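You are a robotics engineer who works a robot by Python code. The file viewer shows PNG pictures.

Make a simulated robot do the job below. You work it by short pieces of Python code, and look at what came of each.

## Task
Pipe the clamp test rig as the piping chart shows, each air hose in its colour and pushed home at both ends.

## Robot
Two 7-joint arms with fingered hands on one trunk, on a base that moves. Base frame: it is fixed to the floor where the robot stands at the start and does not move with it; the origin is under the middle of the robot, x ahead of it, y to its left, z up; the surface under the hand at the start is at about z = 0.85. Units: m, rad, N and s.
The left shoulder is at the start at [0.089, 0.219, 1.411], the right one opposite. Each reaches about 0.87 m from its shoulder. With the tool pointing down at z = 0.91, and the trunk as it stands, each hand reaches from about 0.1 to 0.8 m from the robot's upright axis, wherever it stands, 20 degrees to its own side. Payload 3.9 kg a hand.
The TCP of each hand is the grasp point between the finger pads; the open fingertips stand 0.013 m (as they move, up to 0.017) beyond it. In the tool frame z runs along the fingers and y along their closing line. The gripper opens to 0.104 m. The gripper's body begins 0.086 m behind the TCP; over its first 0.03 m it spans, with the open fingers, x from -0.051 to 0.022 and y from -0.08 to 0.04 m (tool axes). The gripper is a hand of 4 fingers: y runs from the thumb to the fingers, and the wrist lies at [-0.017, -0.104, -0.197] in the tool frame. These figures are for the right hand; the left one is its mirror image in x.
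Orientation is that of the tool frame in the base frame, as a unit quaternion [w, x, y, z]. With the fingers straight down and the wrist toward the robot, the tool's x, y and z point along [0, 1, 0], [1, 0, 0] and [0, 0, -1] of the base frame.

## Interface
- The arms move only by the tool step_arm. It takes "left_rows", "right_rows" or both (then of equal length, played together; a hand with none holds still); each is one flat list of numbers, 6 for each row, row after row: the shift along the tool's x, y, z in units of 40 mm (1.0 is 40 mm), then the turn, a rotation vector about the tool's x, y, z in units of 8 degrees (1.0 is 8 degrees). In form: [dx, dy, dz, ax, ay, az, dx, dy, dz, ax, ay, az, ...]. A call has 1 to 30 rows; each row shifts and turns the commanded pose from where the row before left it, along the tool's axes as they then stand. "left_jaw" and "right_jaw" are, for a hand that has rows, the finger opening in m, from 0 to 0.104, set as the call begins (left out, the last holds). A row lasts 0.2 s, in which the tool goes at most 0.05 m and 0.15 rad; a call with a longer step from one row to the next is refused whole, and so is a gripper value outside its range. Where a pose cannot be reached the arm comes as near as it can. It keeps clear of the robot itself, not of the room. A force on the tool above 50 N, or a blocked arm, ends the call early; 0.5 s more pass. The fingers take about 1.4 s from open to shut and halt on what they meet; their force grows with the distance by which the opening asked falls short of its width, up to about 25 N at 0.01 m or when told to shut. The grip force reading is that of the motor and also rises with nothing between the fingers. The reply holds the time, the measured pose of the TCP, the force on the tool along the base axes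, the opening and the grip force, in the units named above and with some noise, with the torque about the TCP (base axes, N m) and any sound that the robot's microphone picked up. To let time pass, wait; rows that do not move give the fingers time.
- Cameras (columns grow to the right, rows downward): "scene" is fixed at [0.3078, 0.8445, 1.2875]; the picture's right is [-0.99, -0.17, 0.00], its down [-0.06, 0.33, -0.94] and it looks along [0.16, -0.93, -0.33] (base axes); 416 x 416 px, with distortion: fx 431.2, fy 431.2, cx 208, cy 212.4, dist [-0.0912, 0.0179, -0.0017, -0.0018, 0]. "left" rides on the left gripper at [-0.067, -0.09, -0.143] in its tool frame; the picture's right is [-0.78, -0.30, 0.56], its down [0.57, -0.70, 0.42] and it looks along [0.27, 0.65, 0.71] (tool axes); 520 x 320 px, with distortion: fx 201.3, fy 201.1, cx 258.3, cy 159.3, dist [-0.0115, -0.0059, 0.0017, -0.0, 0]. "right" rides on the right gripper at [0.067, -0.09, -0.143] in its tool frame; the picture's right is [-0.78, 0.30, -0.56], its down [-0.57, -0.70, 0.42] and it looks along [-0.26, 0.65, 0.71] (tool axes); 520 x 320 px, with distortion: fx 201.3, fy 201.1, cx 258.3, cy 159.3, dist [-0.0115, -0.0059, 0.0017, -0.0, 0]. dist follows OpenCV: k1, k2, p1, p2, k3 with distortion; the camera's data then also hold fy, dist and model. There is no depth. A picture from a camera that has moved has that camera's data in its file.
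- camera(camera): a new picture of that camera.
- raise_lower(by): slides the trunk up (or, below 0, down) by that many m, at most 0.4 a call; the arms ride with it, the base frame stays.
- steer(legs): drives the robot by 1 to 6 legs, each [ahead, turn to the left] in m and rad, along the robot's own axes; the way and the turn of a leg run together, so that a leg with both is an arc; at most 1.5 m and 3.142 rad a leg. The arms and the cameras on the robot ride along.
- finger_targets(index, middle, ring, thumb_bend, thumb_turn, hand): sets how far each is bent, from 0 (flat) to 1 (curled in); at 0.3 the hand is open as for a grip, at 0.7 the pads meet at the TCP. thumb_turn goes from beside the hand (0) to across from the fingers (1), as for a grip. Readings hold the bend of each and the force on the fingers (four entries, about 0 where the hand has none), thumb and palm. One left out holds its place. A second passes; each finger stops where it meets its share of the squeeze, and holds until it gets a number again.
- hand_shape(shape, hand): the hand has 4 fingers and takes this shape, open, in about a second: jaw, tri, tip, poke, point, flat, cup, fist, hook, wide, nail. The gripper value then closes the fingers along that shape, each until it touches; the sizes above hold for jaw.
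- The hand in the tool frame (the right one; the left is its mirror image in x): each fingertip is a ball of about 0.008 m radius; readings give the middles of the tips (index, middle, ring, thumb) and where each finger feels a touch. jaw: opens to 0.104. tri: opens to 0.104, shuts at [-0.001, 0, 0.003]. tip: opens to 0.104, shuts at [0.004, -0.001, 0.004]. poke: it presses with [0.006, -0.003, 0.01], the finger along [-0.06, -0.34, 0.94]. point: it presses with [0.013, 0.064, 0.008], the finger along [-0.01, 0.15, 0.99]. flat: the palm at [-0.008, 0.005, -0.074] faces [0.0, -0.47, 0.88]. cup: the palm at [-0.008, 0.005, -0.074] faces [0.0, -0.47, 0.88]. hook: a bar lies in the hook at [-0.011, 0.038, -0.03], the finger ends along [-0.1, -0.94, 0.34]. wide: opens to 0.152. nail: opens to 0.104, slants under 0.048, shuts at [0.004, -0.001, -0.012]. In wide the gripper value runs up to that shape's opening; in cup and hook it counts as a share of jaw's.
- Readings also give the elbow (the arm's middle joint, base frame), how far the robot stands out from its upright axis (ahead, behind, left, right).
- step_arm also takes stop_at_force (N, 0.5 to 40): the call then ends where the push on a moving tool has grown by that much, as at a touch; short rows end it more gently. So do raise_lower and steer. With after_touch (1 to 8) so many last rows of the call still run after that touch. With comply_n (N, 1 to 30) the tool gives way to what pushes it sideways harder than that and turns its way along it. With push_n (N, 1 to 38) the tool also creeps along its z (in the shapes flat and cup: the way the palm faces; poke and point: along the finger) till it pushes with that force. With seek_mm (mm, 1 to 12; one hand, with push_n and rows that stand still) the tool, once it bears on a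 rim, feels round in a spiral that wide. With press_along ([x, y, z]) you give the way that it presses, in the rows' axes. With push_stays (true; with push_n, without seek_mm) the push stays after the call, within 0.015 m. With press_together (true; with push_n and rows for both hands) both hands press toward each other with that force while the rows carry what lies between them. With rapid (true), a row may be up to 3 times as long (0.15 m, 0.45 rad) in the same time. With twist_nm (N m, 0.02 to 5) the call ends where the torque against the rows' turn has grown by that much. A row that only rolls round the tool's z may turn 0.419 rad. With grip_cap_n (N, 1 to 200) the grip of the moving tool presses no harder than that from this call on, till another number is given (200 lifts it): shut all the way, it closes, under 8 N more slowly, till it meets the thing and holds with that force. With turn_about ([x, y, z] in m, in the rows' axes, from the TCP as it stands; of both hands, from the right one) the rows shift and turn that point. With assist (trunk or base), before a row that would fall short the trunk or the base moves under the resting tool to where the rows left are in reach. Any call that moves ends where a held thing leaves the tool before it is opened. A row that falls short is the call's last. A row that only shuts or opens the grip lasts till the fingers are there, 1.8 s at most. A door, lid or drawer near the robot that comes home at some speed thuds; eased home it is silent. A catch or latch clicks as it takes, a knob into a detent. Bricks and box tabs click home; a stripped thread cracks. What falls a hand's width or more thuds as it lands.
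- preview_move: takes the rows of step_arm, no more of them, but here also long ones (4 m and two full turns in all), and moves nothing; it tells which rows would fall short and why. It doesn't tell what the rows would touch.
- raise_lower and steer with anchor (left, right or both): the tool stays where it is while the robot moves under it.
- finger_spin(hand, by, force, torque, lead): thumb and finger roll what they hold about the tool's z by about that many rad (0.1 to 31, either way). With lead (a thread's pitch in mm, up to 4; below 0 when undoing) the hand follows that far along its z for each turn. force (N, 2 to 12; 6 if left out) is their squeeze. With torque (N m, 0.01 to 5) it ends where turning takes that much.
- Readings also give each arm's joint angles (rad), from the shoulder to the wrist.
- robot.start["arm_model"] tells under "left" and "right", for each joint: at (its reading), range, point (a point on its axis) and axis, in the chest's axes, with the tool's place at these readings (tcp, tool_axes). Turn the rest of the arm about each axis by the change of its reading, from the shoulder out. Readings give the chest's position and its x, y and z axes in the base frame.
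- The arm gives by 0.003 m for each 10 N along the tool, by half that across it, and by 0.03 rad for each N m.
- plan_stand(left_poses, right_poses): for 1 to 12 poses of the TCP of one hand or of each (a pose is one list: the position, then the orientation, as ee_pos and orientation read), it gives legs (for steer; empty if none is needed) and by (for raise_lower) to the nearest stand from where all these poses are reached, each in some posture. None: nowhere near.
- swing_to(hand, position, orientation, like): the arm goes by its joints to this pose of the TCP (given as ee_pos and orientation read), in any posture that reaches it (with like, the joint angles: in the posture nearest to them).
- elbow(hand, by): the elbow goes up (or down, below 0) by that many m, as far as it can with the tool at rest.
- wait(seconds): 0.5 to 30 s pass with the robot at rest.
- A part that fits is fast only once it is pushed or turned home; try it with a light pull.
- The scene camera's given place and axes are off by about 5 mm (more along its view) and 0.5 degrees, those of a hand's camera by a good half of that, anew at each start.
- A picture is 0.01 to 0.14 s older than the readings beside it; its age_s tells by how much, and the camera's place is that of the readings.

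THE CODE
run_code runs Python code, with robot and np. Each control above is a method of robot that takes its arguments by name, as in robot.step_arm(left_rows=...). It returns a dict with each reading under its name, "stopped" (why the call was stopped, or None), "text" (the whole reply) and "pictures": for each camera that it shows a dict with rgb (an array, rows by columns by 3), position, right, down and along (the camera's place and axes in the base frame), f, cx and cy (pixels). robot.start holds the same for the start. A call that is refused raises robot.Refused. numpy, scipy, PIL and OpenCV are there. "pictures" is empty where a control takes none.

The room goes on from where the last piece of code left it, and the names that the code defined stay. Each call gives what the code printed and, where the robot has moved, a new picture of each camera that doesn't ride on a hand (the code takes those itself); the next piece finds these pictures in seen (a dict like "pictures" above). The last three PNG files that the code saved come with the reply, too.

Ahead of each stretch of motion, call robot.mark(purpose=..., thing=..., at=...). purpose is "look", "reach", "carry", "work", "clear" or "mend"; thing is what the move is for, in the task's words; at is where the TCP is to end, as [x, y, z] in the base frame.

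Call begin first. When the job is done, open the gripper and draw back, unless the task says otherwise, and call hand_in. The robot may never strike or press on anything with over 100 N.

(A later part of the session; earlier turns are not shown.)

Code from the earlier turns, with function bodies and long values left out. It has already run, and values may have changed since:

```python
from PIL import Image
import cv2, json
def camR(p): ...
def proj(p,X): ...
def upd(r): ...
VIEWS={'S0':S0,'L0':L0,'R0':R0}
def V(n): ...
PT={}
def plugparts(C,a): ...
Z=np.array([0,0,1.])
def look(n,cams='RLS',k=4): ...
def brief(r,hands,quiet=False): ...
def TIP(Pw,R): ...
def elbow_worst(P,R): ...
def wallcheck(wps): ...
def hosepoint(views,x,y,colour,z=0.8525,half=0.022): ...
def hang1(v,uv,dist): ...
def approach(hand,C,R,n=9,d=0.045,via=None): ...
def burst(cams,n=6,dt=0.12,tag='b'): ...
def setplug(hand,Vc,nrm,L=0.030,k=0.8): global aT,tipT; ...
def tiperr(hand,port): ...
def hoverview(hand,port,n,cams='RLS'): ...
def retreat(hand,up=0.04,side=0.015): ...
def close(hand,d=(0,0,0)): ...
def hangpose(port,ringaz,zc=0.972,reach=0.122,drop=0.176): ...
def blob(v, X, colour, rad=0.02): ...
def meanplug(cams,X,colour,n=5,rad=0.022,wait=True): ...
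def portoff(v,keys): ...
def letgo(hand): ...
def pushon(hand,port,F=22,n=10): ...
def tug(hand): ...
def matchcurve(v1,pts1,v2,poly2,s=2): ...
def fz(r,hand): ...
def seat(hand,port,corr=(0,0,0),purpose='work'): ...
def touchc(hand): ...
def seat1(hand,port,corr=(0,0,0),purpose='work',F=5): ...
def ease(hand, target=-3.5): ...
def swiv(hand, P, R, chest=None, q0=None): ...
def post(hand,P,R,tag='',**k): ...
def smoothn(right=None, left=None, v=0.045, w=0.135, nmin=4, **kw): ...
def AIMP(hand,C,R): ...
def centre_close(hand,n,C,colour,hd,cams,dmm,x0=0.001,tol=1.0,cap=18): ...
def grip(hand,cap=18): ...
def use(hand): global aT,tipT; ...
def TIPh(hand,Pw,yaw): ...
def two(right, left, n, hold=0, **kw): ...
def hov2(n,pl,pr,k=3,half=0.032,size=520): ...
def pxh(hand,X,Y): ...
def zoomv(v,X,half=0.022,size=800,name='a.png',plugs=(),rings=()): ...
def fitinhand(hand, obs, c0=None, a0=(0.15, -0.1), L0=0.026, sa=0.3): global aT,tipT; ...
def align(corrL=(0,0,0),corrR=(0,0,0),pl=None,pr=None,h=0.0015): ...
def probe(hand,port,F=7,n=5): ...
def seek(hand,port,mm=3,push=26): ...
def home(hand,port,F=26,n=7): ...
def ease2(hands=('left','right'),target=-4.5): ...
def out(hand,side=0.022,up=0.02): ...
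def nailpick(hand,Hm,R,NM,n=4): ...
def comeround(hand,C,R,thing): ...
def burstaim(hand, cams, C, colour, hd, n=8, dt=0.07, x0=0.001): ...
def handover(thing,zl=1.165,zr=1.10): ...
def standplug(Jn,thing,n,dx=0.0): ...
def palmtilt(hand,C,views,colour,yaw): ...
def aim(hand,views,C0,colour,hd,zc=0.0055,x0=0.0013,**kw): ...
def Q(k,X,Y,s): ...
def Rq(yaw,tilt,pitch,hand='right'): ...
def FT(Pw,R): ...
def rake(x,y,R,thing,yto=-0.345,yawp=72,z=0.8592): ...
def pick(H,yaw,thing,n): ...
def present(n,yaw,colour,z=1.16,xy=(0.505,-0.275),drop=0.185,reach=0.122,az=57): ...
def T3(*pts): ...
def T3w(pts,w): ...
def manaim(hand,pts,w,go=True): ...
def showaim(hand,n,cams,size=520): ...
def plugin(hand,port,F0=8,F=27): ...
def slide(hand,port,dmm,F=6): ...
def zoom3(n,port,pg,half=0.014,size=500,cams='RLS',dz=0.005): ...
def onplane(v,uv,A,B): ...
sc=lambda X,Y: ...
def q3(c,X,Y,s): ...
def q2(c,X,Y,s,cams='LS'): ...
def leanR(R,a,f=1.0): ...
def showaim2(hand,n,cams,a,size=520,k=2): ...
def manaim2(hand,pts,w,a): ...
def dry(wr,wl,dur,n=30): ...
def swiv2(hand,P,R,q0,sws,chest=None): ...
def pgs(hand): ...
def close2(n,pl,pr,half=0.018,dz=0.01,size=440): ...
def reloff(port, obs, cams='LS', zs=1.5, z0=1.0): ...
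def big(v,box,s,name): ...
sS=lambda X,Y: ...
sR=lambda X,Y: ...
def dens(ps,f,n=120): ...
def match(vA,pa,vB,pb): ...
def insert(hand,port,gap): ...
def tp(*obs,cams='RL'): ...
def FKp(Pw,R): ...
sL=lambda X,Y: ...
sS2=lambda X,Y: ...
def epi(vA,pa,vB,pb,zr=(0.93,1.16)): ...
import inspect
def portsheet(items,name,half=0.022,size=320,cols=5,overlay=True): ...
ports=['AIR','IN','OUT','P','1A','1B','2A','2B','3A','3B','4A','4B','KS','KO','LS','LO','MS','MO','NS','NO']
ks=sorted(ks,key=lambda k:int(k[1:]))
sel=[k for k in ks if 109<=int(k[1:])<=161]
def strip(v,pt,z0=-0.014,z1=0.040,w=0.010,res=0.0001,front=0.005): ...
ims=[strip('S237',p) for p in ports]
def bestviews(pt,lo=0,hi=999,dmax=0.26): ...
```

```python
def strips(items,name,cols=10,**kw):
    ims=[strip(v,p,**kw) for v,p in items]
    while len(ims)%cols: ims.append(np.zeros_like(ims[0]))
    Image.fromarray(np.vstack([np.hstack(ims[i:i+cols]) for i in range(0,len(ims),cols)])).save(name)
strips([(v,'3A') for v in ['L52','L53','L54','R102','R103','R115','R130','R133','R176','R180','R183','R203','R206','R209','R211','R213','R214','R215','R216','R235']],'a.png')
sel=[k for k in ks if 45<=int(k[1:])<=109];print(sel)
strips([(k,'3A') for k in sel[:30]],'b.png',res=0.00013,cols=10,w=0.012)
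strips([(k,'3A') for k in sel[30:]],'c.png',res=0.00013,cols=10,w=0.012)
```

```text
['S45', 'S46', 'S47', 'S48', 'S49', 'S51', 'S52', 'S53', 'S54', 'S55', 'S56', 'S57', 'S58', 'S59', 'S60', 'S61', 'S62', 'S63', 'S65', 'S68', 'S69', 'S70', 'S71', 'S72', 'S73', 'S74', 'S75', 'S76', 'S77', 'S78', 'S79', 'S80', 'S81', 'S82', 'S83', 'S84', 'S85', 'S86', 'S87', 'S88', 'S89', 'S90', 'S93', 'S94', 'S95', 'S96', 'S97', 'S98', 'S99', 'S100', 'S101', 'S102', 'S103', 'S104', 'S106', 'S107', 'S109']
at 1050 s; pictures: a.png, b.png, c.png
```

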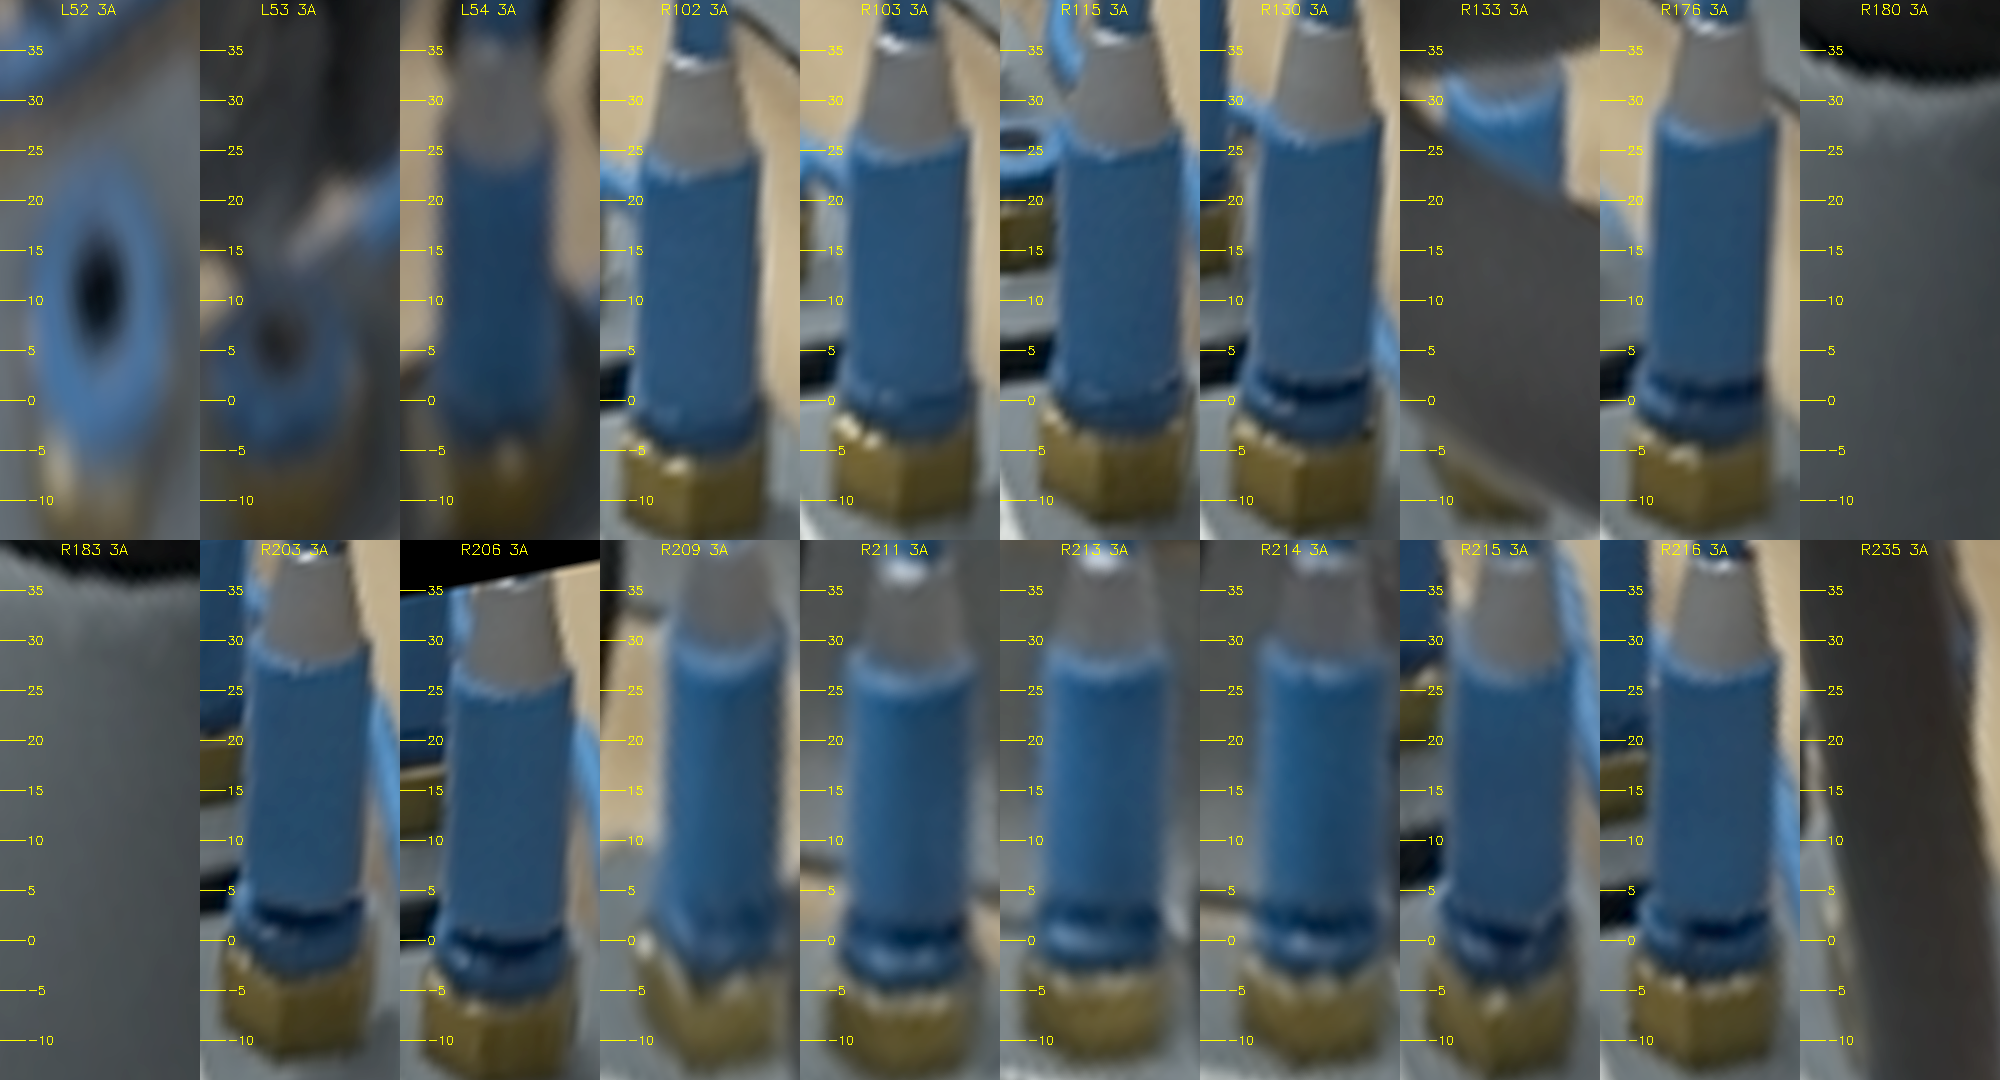

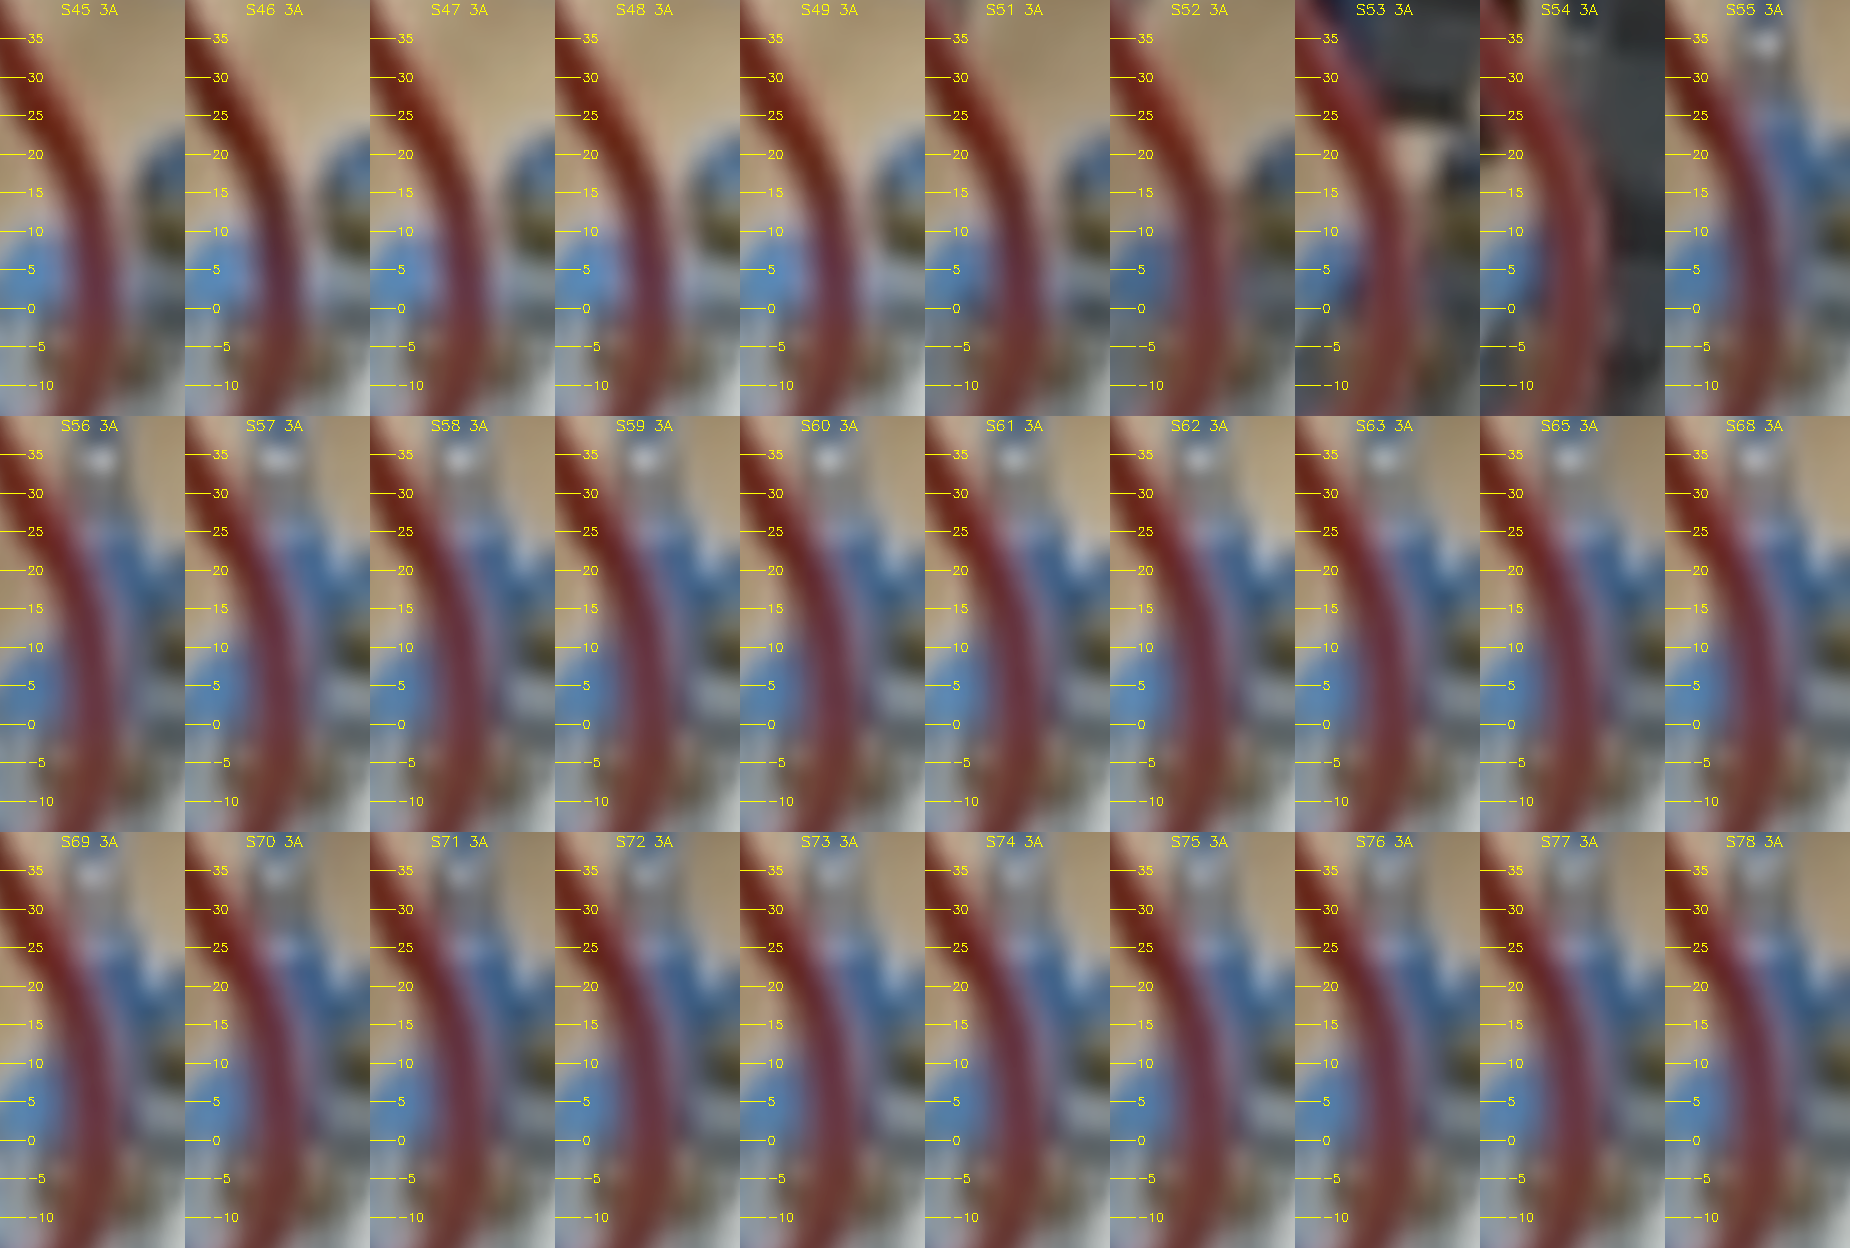

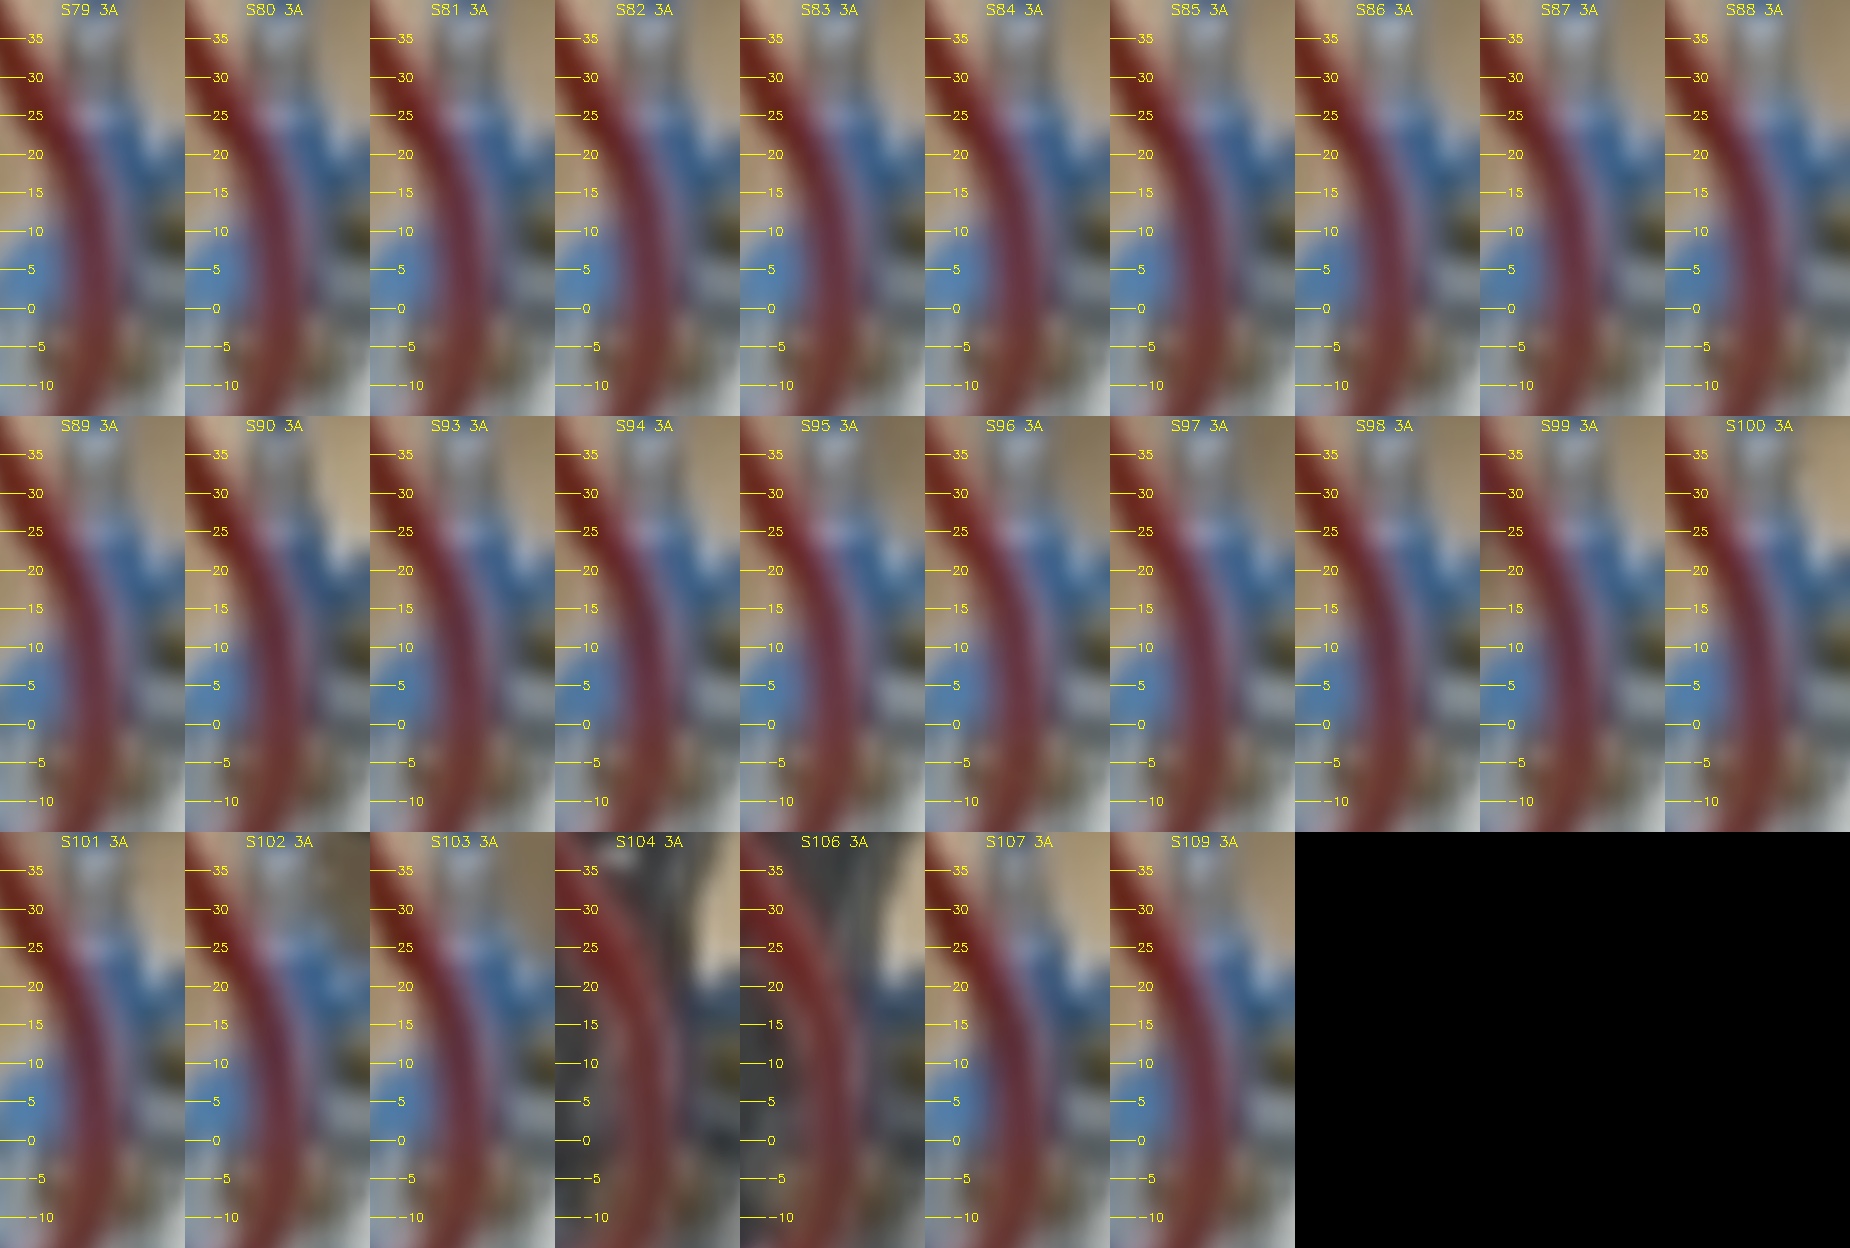

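```python
for pt in ports:
    b=[x for x in bestviews(pt,dmax=0.34) if x[2]<=42]
    print(pt,[f'{k}:{d:.2f}/{e}' for k,d,e in b])
```

```text
34', 'R34:0.30/36', 'R35:0.30/36', 'R36:0.26/39', 'R37:0.24/33', 'L44:0.24/41', 'L45:0.23/38', 'L47:0.32/33', 'L56:0.28/37', 'L58:0.34/26', 'L59:0.34/25', 'L60:0.34/24', 'L70:0.30/37', 'L71:0.28/32', 'L72:0.28/31', 'L74:0.34/26', 'L75:0.34/26', 'L76:0.28/29', 'L77:0.28/29', 'L78:0.28/29', 'L79:0.28/29', 'L80:0.29/28', 'L81:0.28/31', 'L82:0.28/31', 'L83:0.28/31', 'L84:0.28/31', 'L85:0.28/31', 'L86:0.34/30', 'L87:0.33/28', 'L88:0.33/28', 'L89:0.33/25', 'R103:0.29/23', 'R130:0.28/24', 'L131:0.32/33', 'L132:0.31/29', 'R133:0.23/41', 'L133:0.31/30', 'L155:0.34/29', 'R180:0.23/40', 'R183:0.23/40', 'R207:0.27/40', 'L207:0.34/30', 'R208:0.26/40', 'L208:0.34/29', 'R209:0.26/37', 'L209:0.33/25', 'R210:0.26/38', 'L210:0.33/25', 'R211:0.27/26', 'L211:0.33/25', 'R212:0.27/25', 'L212:0.33/25', 'R213:0.26/22', 'L213:0.33/25', 'R214:0.27/23', 'L214:0.33/26', 'R215:0.27/30', 'R216:0.25/22', 'L232:0.34/31', 'L233:0.33/31', 'L234:0.33/30', 'R235:0.23/41', 'L235:0.32/28']
2B ['R14:0.33/16', 'R15:0.33/12', 'R16:0.34/19', 'L25:0.24/42', 'L26:0.25/42', 'L27:0.24/40', 'L28:0.23/39', 'L47:0.27/40', 'L48:0.32/31', 'L49:0.31/28', 'L57:0.29/33', 'L58:0.29/30', 'L59:0.29/30', 'L60:0.29/28', 'L71:0.23/39', 'L72:0.23/38', 'L73:0.29/34', 'L74:0.29/31', 'L75:0.29/31', 'L76:0.24/36', 'L77:0.24/36', 'L78:0.24/36', 'L79:0.24/36', 'L80:0.24/34', 'L81:0.23/38', 'L82:0.23/38', 'L83:0.23/38', 'L84:0.23/38', 'L85:0.23/38', 'L86:0.29/35', 'L87:0.28/34', 'L88:0.28/33', 'L89:0.28/30', 'R102:0.28/24', 'R103:0.28/24', 'L104:0.31/34', 'L105:0.31/34', 'L106:0.31/32', 'L131:0.27/39', 'L132:0.26/36', 'L133:0.26/36', 'L207:0.29/35', 'L208:0.29/34', 'L209:0.28/30', 'L210:0.28/31',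 'R211:0.23/32', 'L211:0.28/31', 'R212:0.23/30', 'L212:0.28/31', 'R213:0.22/27', 'L213:0.28/30', 'R214:0.22/29', 'L214:0.28/31', 'R215:0.26/31', 'L232:0.29/36', 'L233:0.28/36', 'L234:0.28/35', 'L235:0.28/34']
3A ['R1:0.30/12', 'R14:0.31/17', 'R15:0.31/12', 'R16:0.32/21', 'L25:0.30/33', 'L26:0.30/33', 'L27:0.29/31', 'L28:0.29/30', 'R34:0.32/34', 'R35:0.32/34', 'R36:0.28/34', 'R37:0.27/29', 'L44:0.24/41', 'L45:0.23/38', 'L47:0.32/33', 'L48:0.34/29', 'L49:0.33/26', 'L56:0.27/39', 'L57:0.33/28', 'L58:0.33/26', 'L59:0.33/26', 'L60:0.33/25', 'L70:0.30/37', 'L71:0.28/32', 'L72:0.27/32', 'L73:0.34/29', 'L74:0.33/27', 'L75:0.33/27', 'L76:0.28/30', 'L77:0.28/30', 'L78:0.28/30', 'L79:0.28/30', 'L80:0.28/29', 'L81:0.28/31', 'L82:0.28/31', 'L83:0.28/31', 'L84:0.28/31', 'L85:0.28/31', 'L86:0.33/30', 'L87:0.33/29', 'L88:0.33/29', 'L89:0.32/26', 'R100:0.30/26', 'R101:0.30/26', 'R102:0.25/27', 'R103:0.25/27', 'R113:0.29/26', 'R114:0.29/26', 'R115:0.25/28', 'R120:0.19/42', 'R128:0.30/26', 'R129:0.27/26', 'R130:0.24/28', 'R131:0.25/42', 'R132:0.25/41', 'R133:0.24/38', 'R146:0.31/25', 'R147:0.31/25', 'R174:0.30/26', 'R175:0.30/26', 'R176:0.26/27', 'R179:0.24/42', 'R180:0.23/39', 'R183:0.23/39', 'R199:0.29/27', 'R200:0.29/27', 'R201:0.29/27', 'R202:0.29/27', 'R203:0.24/28', 'R204:0.25/28', 'R205:0.25/27', 'R206:0.25/27', 'L207:0.33/30', 'L208:0.33/29', 'R209:0.24/40', 'L209:0.33/26', 'R210:0.24/41', 'L210:0.32/26', 'R211:0.26/28', 'L211:0.32/26', 'R212:0.26/27', 'L212:0.32/26', 'R213:0.25/24', 'L213:0.32/26', 'R214:0.25/25', 'L214:0.32/26', 'R215:0.23/36', 'R216:0.21/27', 'R228:0.31/26', 'R229:0.31/26', 'R230:0.27/25', 'R231:0.27/25', 'L235:0.34/27']
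3B ['R14:0.29/19', 'R15:0.28/13', 'R16:0.30/22', 'L25:0.28/36', 'L26:0.28/36', 'L27:0.27/34', 'R34:0.28/38', 'R35:0.28/39', 'R40:0.34/16', 'L47:0.27/40', 'L48:0.29/34', 'L49:0.28/31', 'L57:0.28/34', 'L58:0.28/32', 'L59:0.28/31', 'L60:0.28/30', 'L71:0.23/40', 'L72:0.23/40', 'L73:0.29/35', 'L74:0.28/32', 'L75:0.28/32', 'L76:0.23/38', 'L77:0.23/38', 'L78:0.23/38', 'L79:0.23/38', 'L80:0.23/36', 'L81:0.23/39', 'L82:0.23/39', 'L83:0.23/39', 'L84:0.23/39', 'L85:0.23/39', 'L86:0.28/36', 'L87:0.28/35', 'L88:0.28/34', 'L89:0.27/31', 'R102:0.24/29', 'R103:0.24/29', 'L104:0.33/32', 'L105:0.33/32', 'L106:0.34/29', 'R130:0.23/30', 'R174:0.29/27', 'R175:0.29/27', 'R176:0.24/29', 'R203:0.24/29', 'R204:0.24/29', 'L207:0.28/36', 'L208:0.28/35', 'L209:0.27/31', 'L210:0.27/31', 'R211:0.21/35', 'L211:0.27/31', 'R212:0.21/33', 'L212:0.27/31', 'R213:0.20/30', 'L213:0.27/31', 'R214:0.20/32', 'L214:0.27/32', 'R215:0.22/37', 'R228:0.30/27', 'R229:0.30/27', 'R230:0.26/27', 'R231:0.26/27', 'L232:0.31/34', 'L233:0.30/34', 'L234:0.30/33', 'L235:0.29/32']
4A ['R1:0.26/14', 'R14:0.28/20', 'R15:0.27/14', 'R16:0.28/23', 'R24:0.33/40', 'R25:0.33/40', 'R26:0.33/40', 'R27:0.33/40', 'R28:0.33/40', 'R29:0.33/40', 'R40:0.30/18', 'L44:0.25/39', 'L45:0.24/37', 'L47:0.33/32', 'L48:0.32/31', 'L49:0.31/28', 'R50:0.33/16', 'L54:0.21/38', 'L56:0.27/39', 'L57:0.33/29', 'L58:0.33/26', 'L59:0.33/26', 'L60:0.33/25', 'L70:0.31/35', 'L71:0.28/32', 'L72:0.28/32', 'L73:0.33/29', 'L74:0.33/27', 'L75:0.33/27', 'L76:0.28/30', 'L77:0.28/30', 'L78:0.28/30', 'L79:0.28/30', 'L80:0.28/29', 'L81:0.28/31', 'L82:0.28/31', 'L83:0.28/31', 'L84:0.28/31', 'L85:0.28/31', 'L86:0.33/30', 'L87:0.33/29', 'L88:0.33/28', 'L89:0.32/26', 'R100:0.26/31', 'R101:0.26/31', 'R102:0.22/32', 'R103:0.22/32', 'R113:0.26/30', 'R114:0.26/30', 'R115:0.21/34',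 'R120:0.21/39', 'R128:0.26/30', 'R129:0.23/31', 'R130:0.20/34', 'R131:0.27/39', 'R132:0.27/38', 'R133:0.26/35', 'R146:0.27/29', 'R147:0.27/29', 'R148:0.22/31', 'R149:0.21/32', 'R150:0.21/32', 'R151:0.21/32', 'R174:0.26/30', 'R175:0.26/30', 'R176:0.22/32', 'R178:0.26/42', 'R179:0.26/39', 'R180:0.24/36', 'R183:0.24/37', 'R199:0.25/32', 'R200:0.25/31', 'R201:0.25/31', 'R202:0.25/31', 'R203:0.21/34', 'R204:0.21/34', 'R205:0.21/33', 'R206:0.21/33', 'L207:0.33/30', 'L208:0.33/29', 'R209:0.23/41', 'L209:0.33/26', 'R210:0.24/42', 'L210:0.33/26', 'R211:0.25/29', 'L211:0.33/26', 'R212:0.25/28', 'L212:0.33/26', 'R213:0.24/24', 'L213:0.33/25', 'R214:0.24/26', 'L214:0.33/26', 'R216:0.17/34', 'R228:0.27/30', 'R229:0.27/30', 'R230:0.24/29', 'R231:0.24/29']
4B ['R14:0.25/22', 'R15:0.24/16', 'R16:0.26/26', 'R34:0.31/34', 'R35:0.31/34', 'R40:0.29/18', 'L47:0.28/38', 'L48:0.28/37', 'L49:0.27/33', 'R50:0.32/17', 'L57:0.28/34', 'L58:0.28/32', 'L59:0.28/31', 'L60:0.27/30', 'L70:0.27/42', 'L71:0.23/40', 'L72:0.23/39', 'L73:0.28/35', 'L74:0.28/33', 'L75:0.28/33', 'L76:0.23/38', 'L77:0.23/38', 'L78:0.23/38', 'L79:0.23/38', 'L80:0.23/36', 'L81:0.23/38', 'L82:0.23/38', 'L83:0.23/38', 'L84:0.23/38', 'L85:0.23/38', 'L86:0.28/36', 'L87:0.28/35', 'L88:0.28/34', 'L89:0.27/31', 'R102:0.20/35', 'R103:0.20/36', 'R115:0.20/35', 'R129:0.22/33', 'R130:0.19/37', 'R174:0.25/32', 'R175:0.25/32', 'R176:0.20/35', 'R203:0.20/36', 'R204:0.20/35', 'R205:0.20/34', 'R206:0.20/34', 'L207:0.29/36', 'L208:0.28/35', 'L209:0.28/31', 'L210:0.28/31', 'R211:0.20/37', 'L211:0.28/31', 'R212:0.20/36', 'L212:0.28/31', 'R213:0.19/32', 'L213:0.28/31', 'R214:0.19/34', 'L214:0.28/32', 'R216:0.16/36', 'R228:0.26/31', 'R229:0.26/31', 'R230:0.22/32', 'R231:0.22/32', 'L232:0.33/31', 'L233:0.32/31', 'L234:0.32/30', 'L235:0.32/29']
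KS ['L47:0.34/30', 'L131:0.29/36', 'L132:0.28/32', 'L133:0.28/33', 'L183:0.21/41']
KO ['L47:0.33/31', 'L131:0.28/38', 'L132:0.26/34', 'L133:0.26/34']
LS ['L47:0.26/42', 'L56:0.28/35', 'L207:0.29/34', 'L208:0.29/34', 'L209:0.28/30', 'L210:0.28/30', 'L211:0.28/30', 'L212:0.28/30', 'L213:0.28/29', 'L214:0.28/30']
LO ['L56:0.28/36', 'L207:0.28/36', 'L208:0.27/36', 'L209:0.26/32', 'L210:0.26/32', 'L211:0.26/32', 'L212:0.26/32', 'L213:0.26/32', 'L214:0.26/33']
MS ['L48:0.29/34', 'L49:0.28/30', 'L89:0.21/40', 'L116:0.30/34', 'L117:0.30/34', 'L118:0.29/34', 'L119:0.29/32', 'L120:0.29/32', 'L209:0.21/41', 'L210:0.21/41', 'R211:0.20/36', 'L211:0.21/41', 'R212:0.20/34', 'L212:0.21/41', 'R213:0.19/30', 'L213:0.21/41', 'R214:0.19/32', 'L214:0.21/42']
MO ['L48:0.28/35', 'L49:0.27/32', 'L116:0.28/36', 'L117:0.28/36', 'L118:0.28/36', 'L119:0.27/34', 'L120:0.27/33']
NS ['R14:0.25/21', 'R16:0.26/25', 'R34:0.26/42', 'R35:0.26/42', 'L104:0.28/37', 'L105:0.28/37', 'L106:0.29/34', 'L232:0.26/41', 'L233:0.25/42', 'L234:0.24/41', 'L235:0.24/39']
NO ['L104:0.27/40', 'L105:0.27/40', 'L106:0.27/36']
at 1050 s; pictures: none, as the robot has not moved
```

```python
def lastv(pt,n=10,dmax=0.40,emax=46,lo=0):
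    b=[x for x in bestviews(pt,dmax=dmax,lo=lo) if x[2]<=emax]
    b=sorted(b,key=lambda x:int(x[0][1:]))
    return [x[0] for x in b]
for pt in ['OUT','1A','P','IN','AIR','1B']:
    print(pt,lastv(pt)[-24:])
# scene time series
sS=[k for k in ks if int(k[1:])>=150]
strips([(k,'OUT') for k in sS[::3][:20]],'a.png')
strips([(k,'1A') for k in [k for k in ks if int(k[1:])>=100][::5][:20]],'b.png')
strips([(k,'NO') for k in [k for k in ks if int(k[1:])>=30][::8][:19]+['S237']],'c.png')
```

```text
OUT ['R207', 'L207', 'R208', 'L208', 'R209', 'L209', 'R210', 'L210', 'R211', 'L211', 'R212', 'L212', 'R213', 'L213', 'R214', 'L214', 'R232', 'L232', 'R233', 'L233', 'R234', 'L234', 'R235', 'L235']
1A ['L207', 'R208', 'L208', 'R209', 'L209', 'R210', 'L210', 'R211', 'L211', 'R212', 'L212', 'R213', 'L213', 'R214', 'L214', 'R215', 'R232', 'L232', 'R233', 'L233', 'R234', 'L234', 'R235', 'L235']
P ['R207', 'L207', 'R208', 'L208', 'R209', 'L209', 'R210', 'L210', 'R211', 'L211', 'R212', 'L212', 'R213', 'L213', 'R214', 'L214', 'R232', 'L232', 'R233', 'L233', 'R234', 'L234', 'R235', 'L235']
IN ['L120', 'R131', 'L131', 'R132', 'L132', 'R133', 'L133', 'R178', 'L178', 'R179', 'L179', 'R180', 'L180', 'L181', 'L182', 'R183', 'L183', 'R208', 'R209', 'R210', 'R213', 'R233', 'R234', 'R235']
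AIR ['L116', 'R117', 'L117', 'R118', 'L118', 'R119', 'L119', 'L120', 'R131', 'L131', 'R132', 'L132', 'R133', 'L133', 'R178', 'L178', 'R179', 'L179', 'R180', 'L180', 'L181', 'L182', 'R183', 'L183']
1B ['R207', 'L207', 'R208', 'L208', 'R209', 'L209', 'R210', 'L210', 'R211', 'L211', 'R212', 'L212', 'R213', 'L213', 'R214', 'L214', 'R232', 'L232', 'R233', 'L233', 'R234', 'L234', 'R235', 'L235']
at 1050 s; pictures: a.png, b.png, c.png
```

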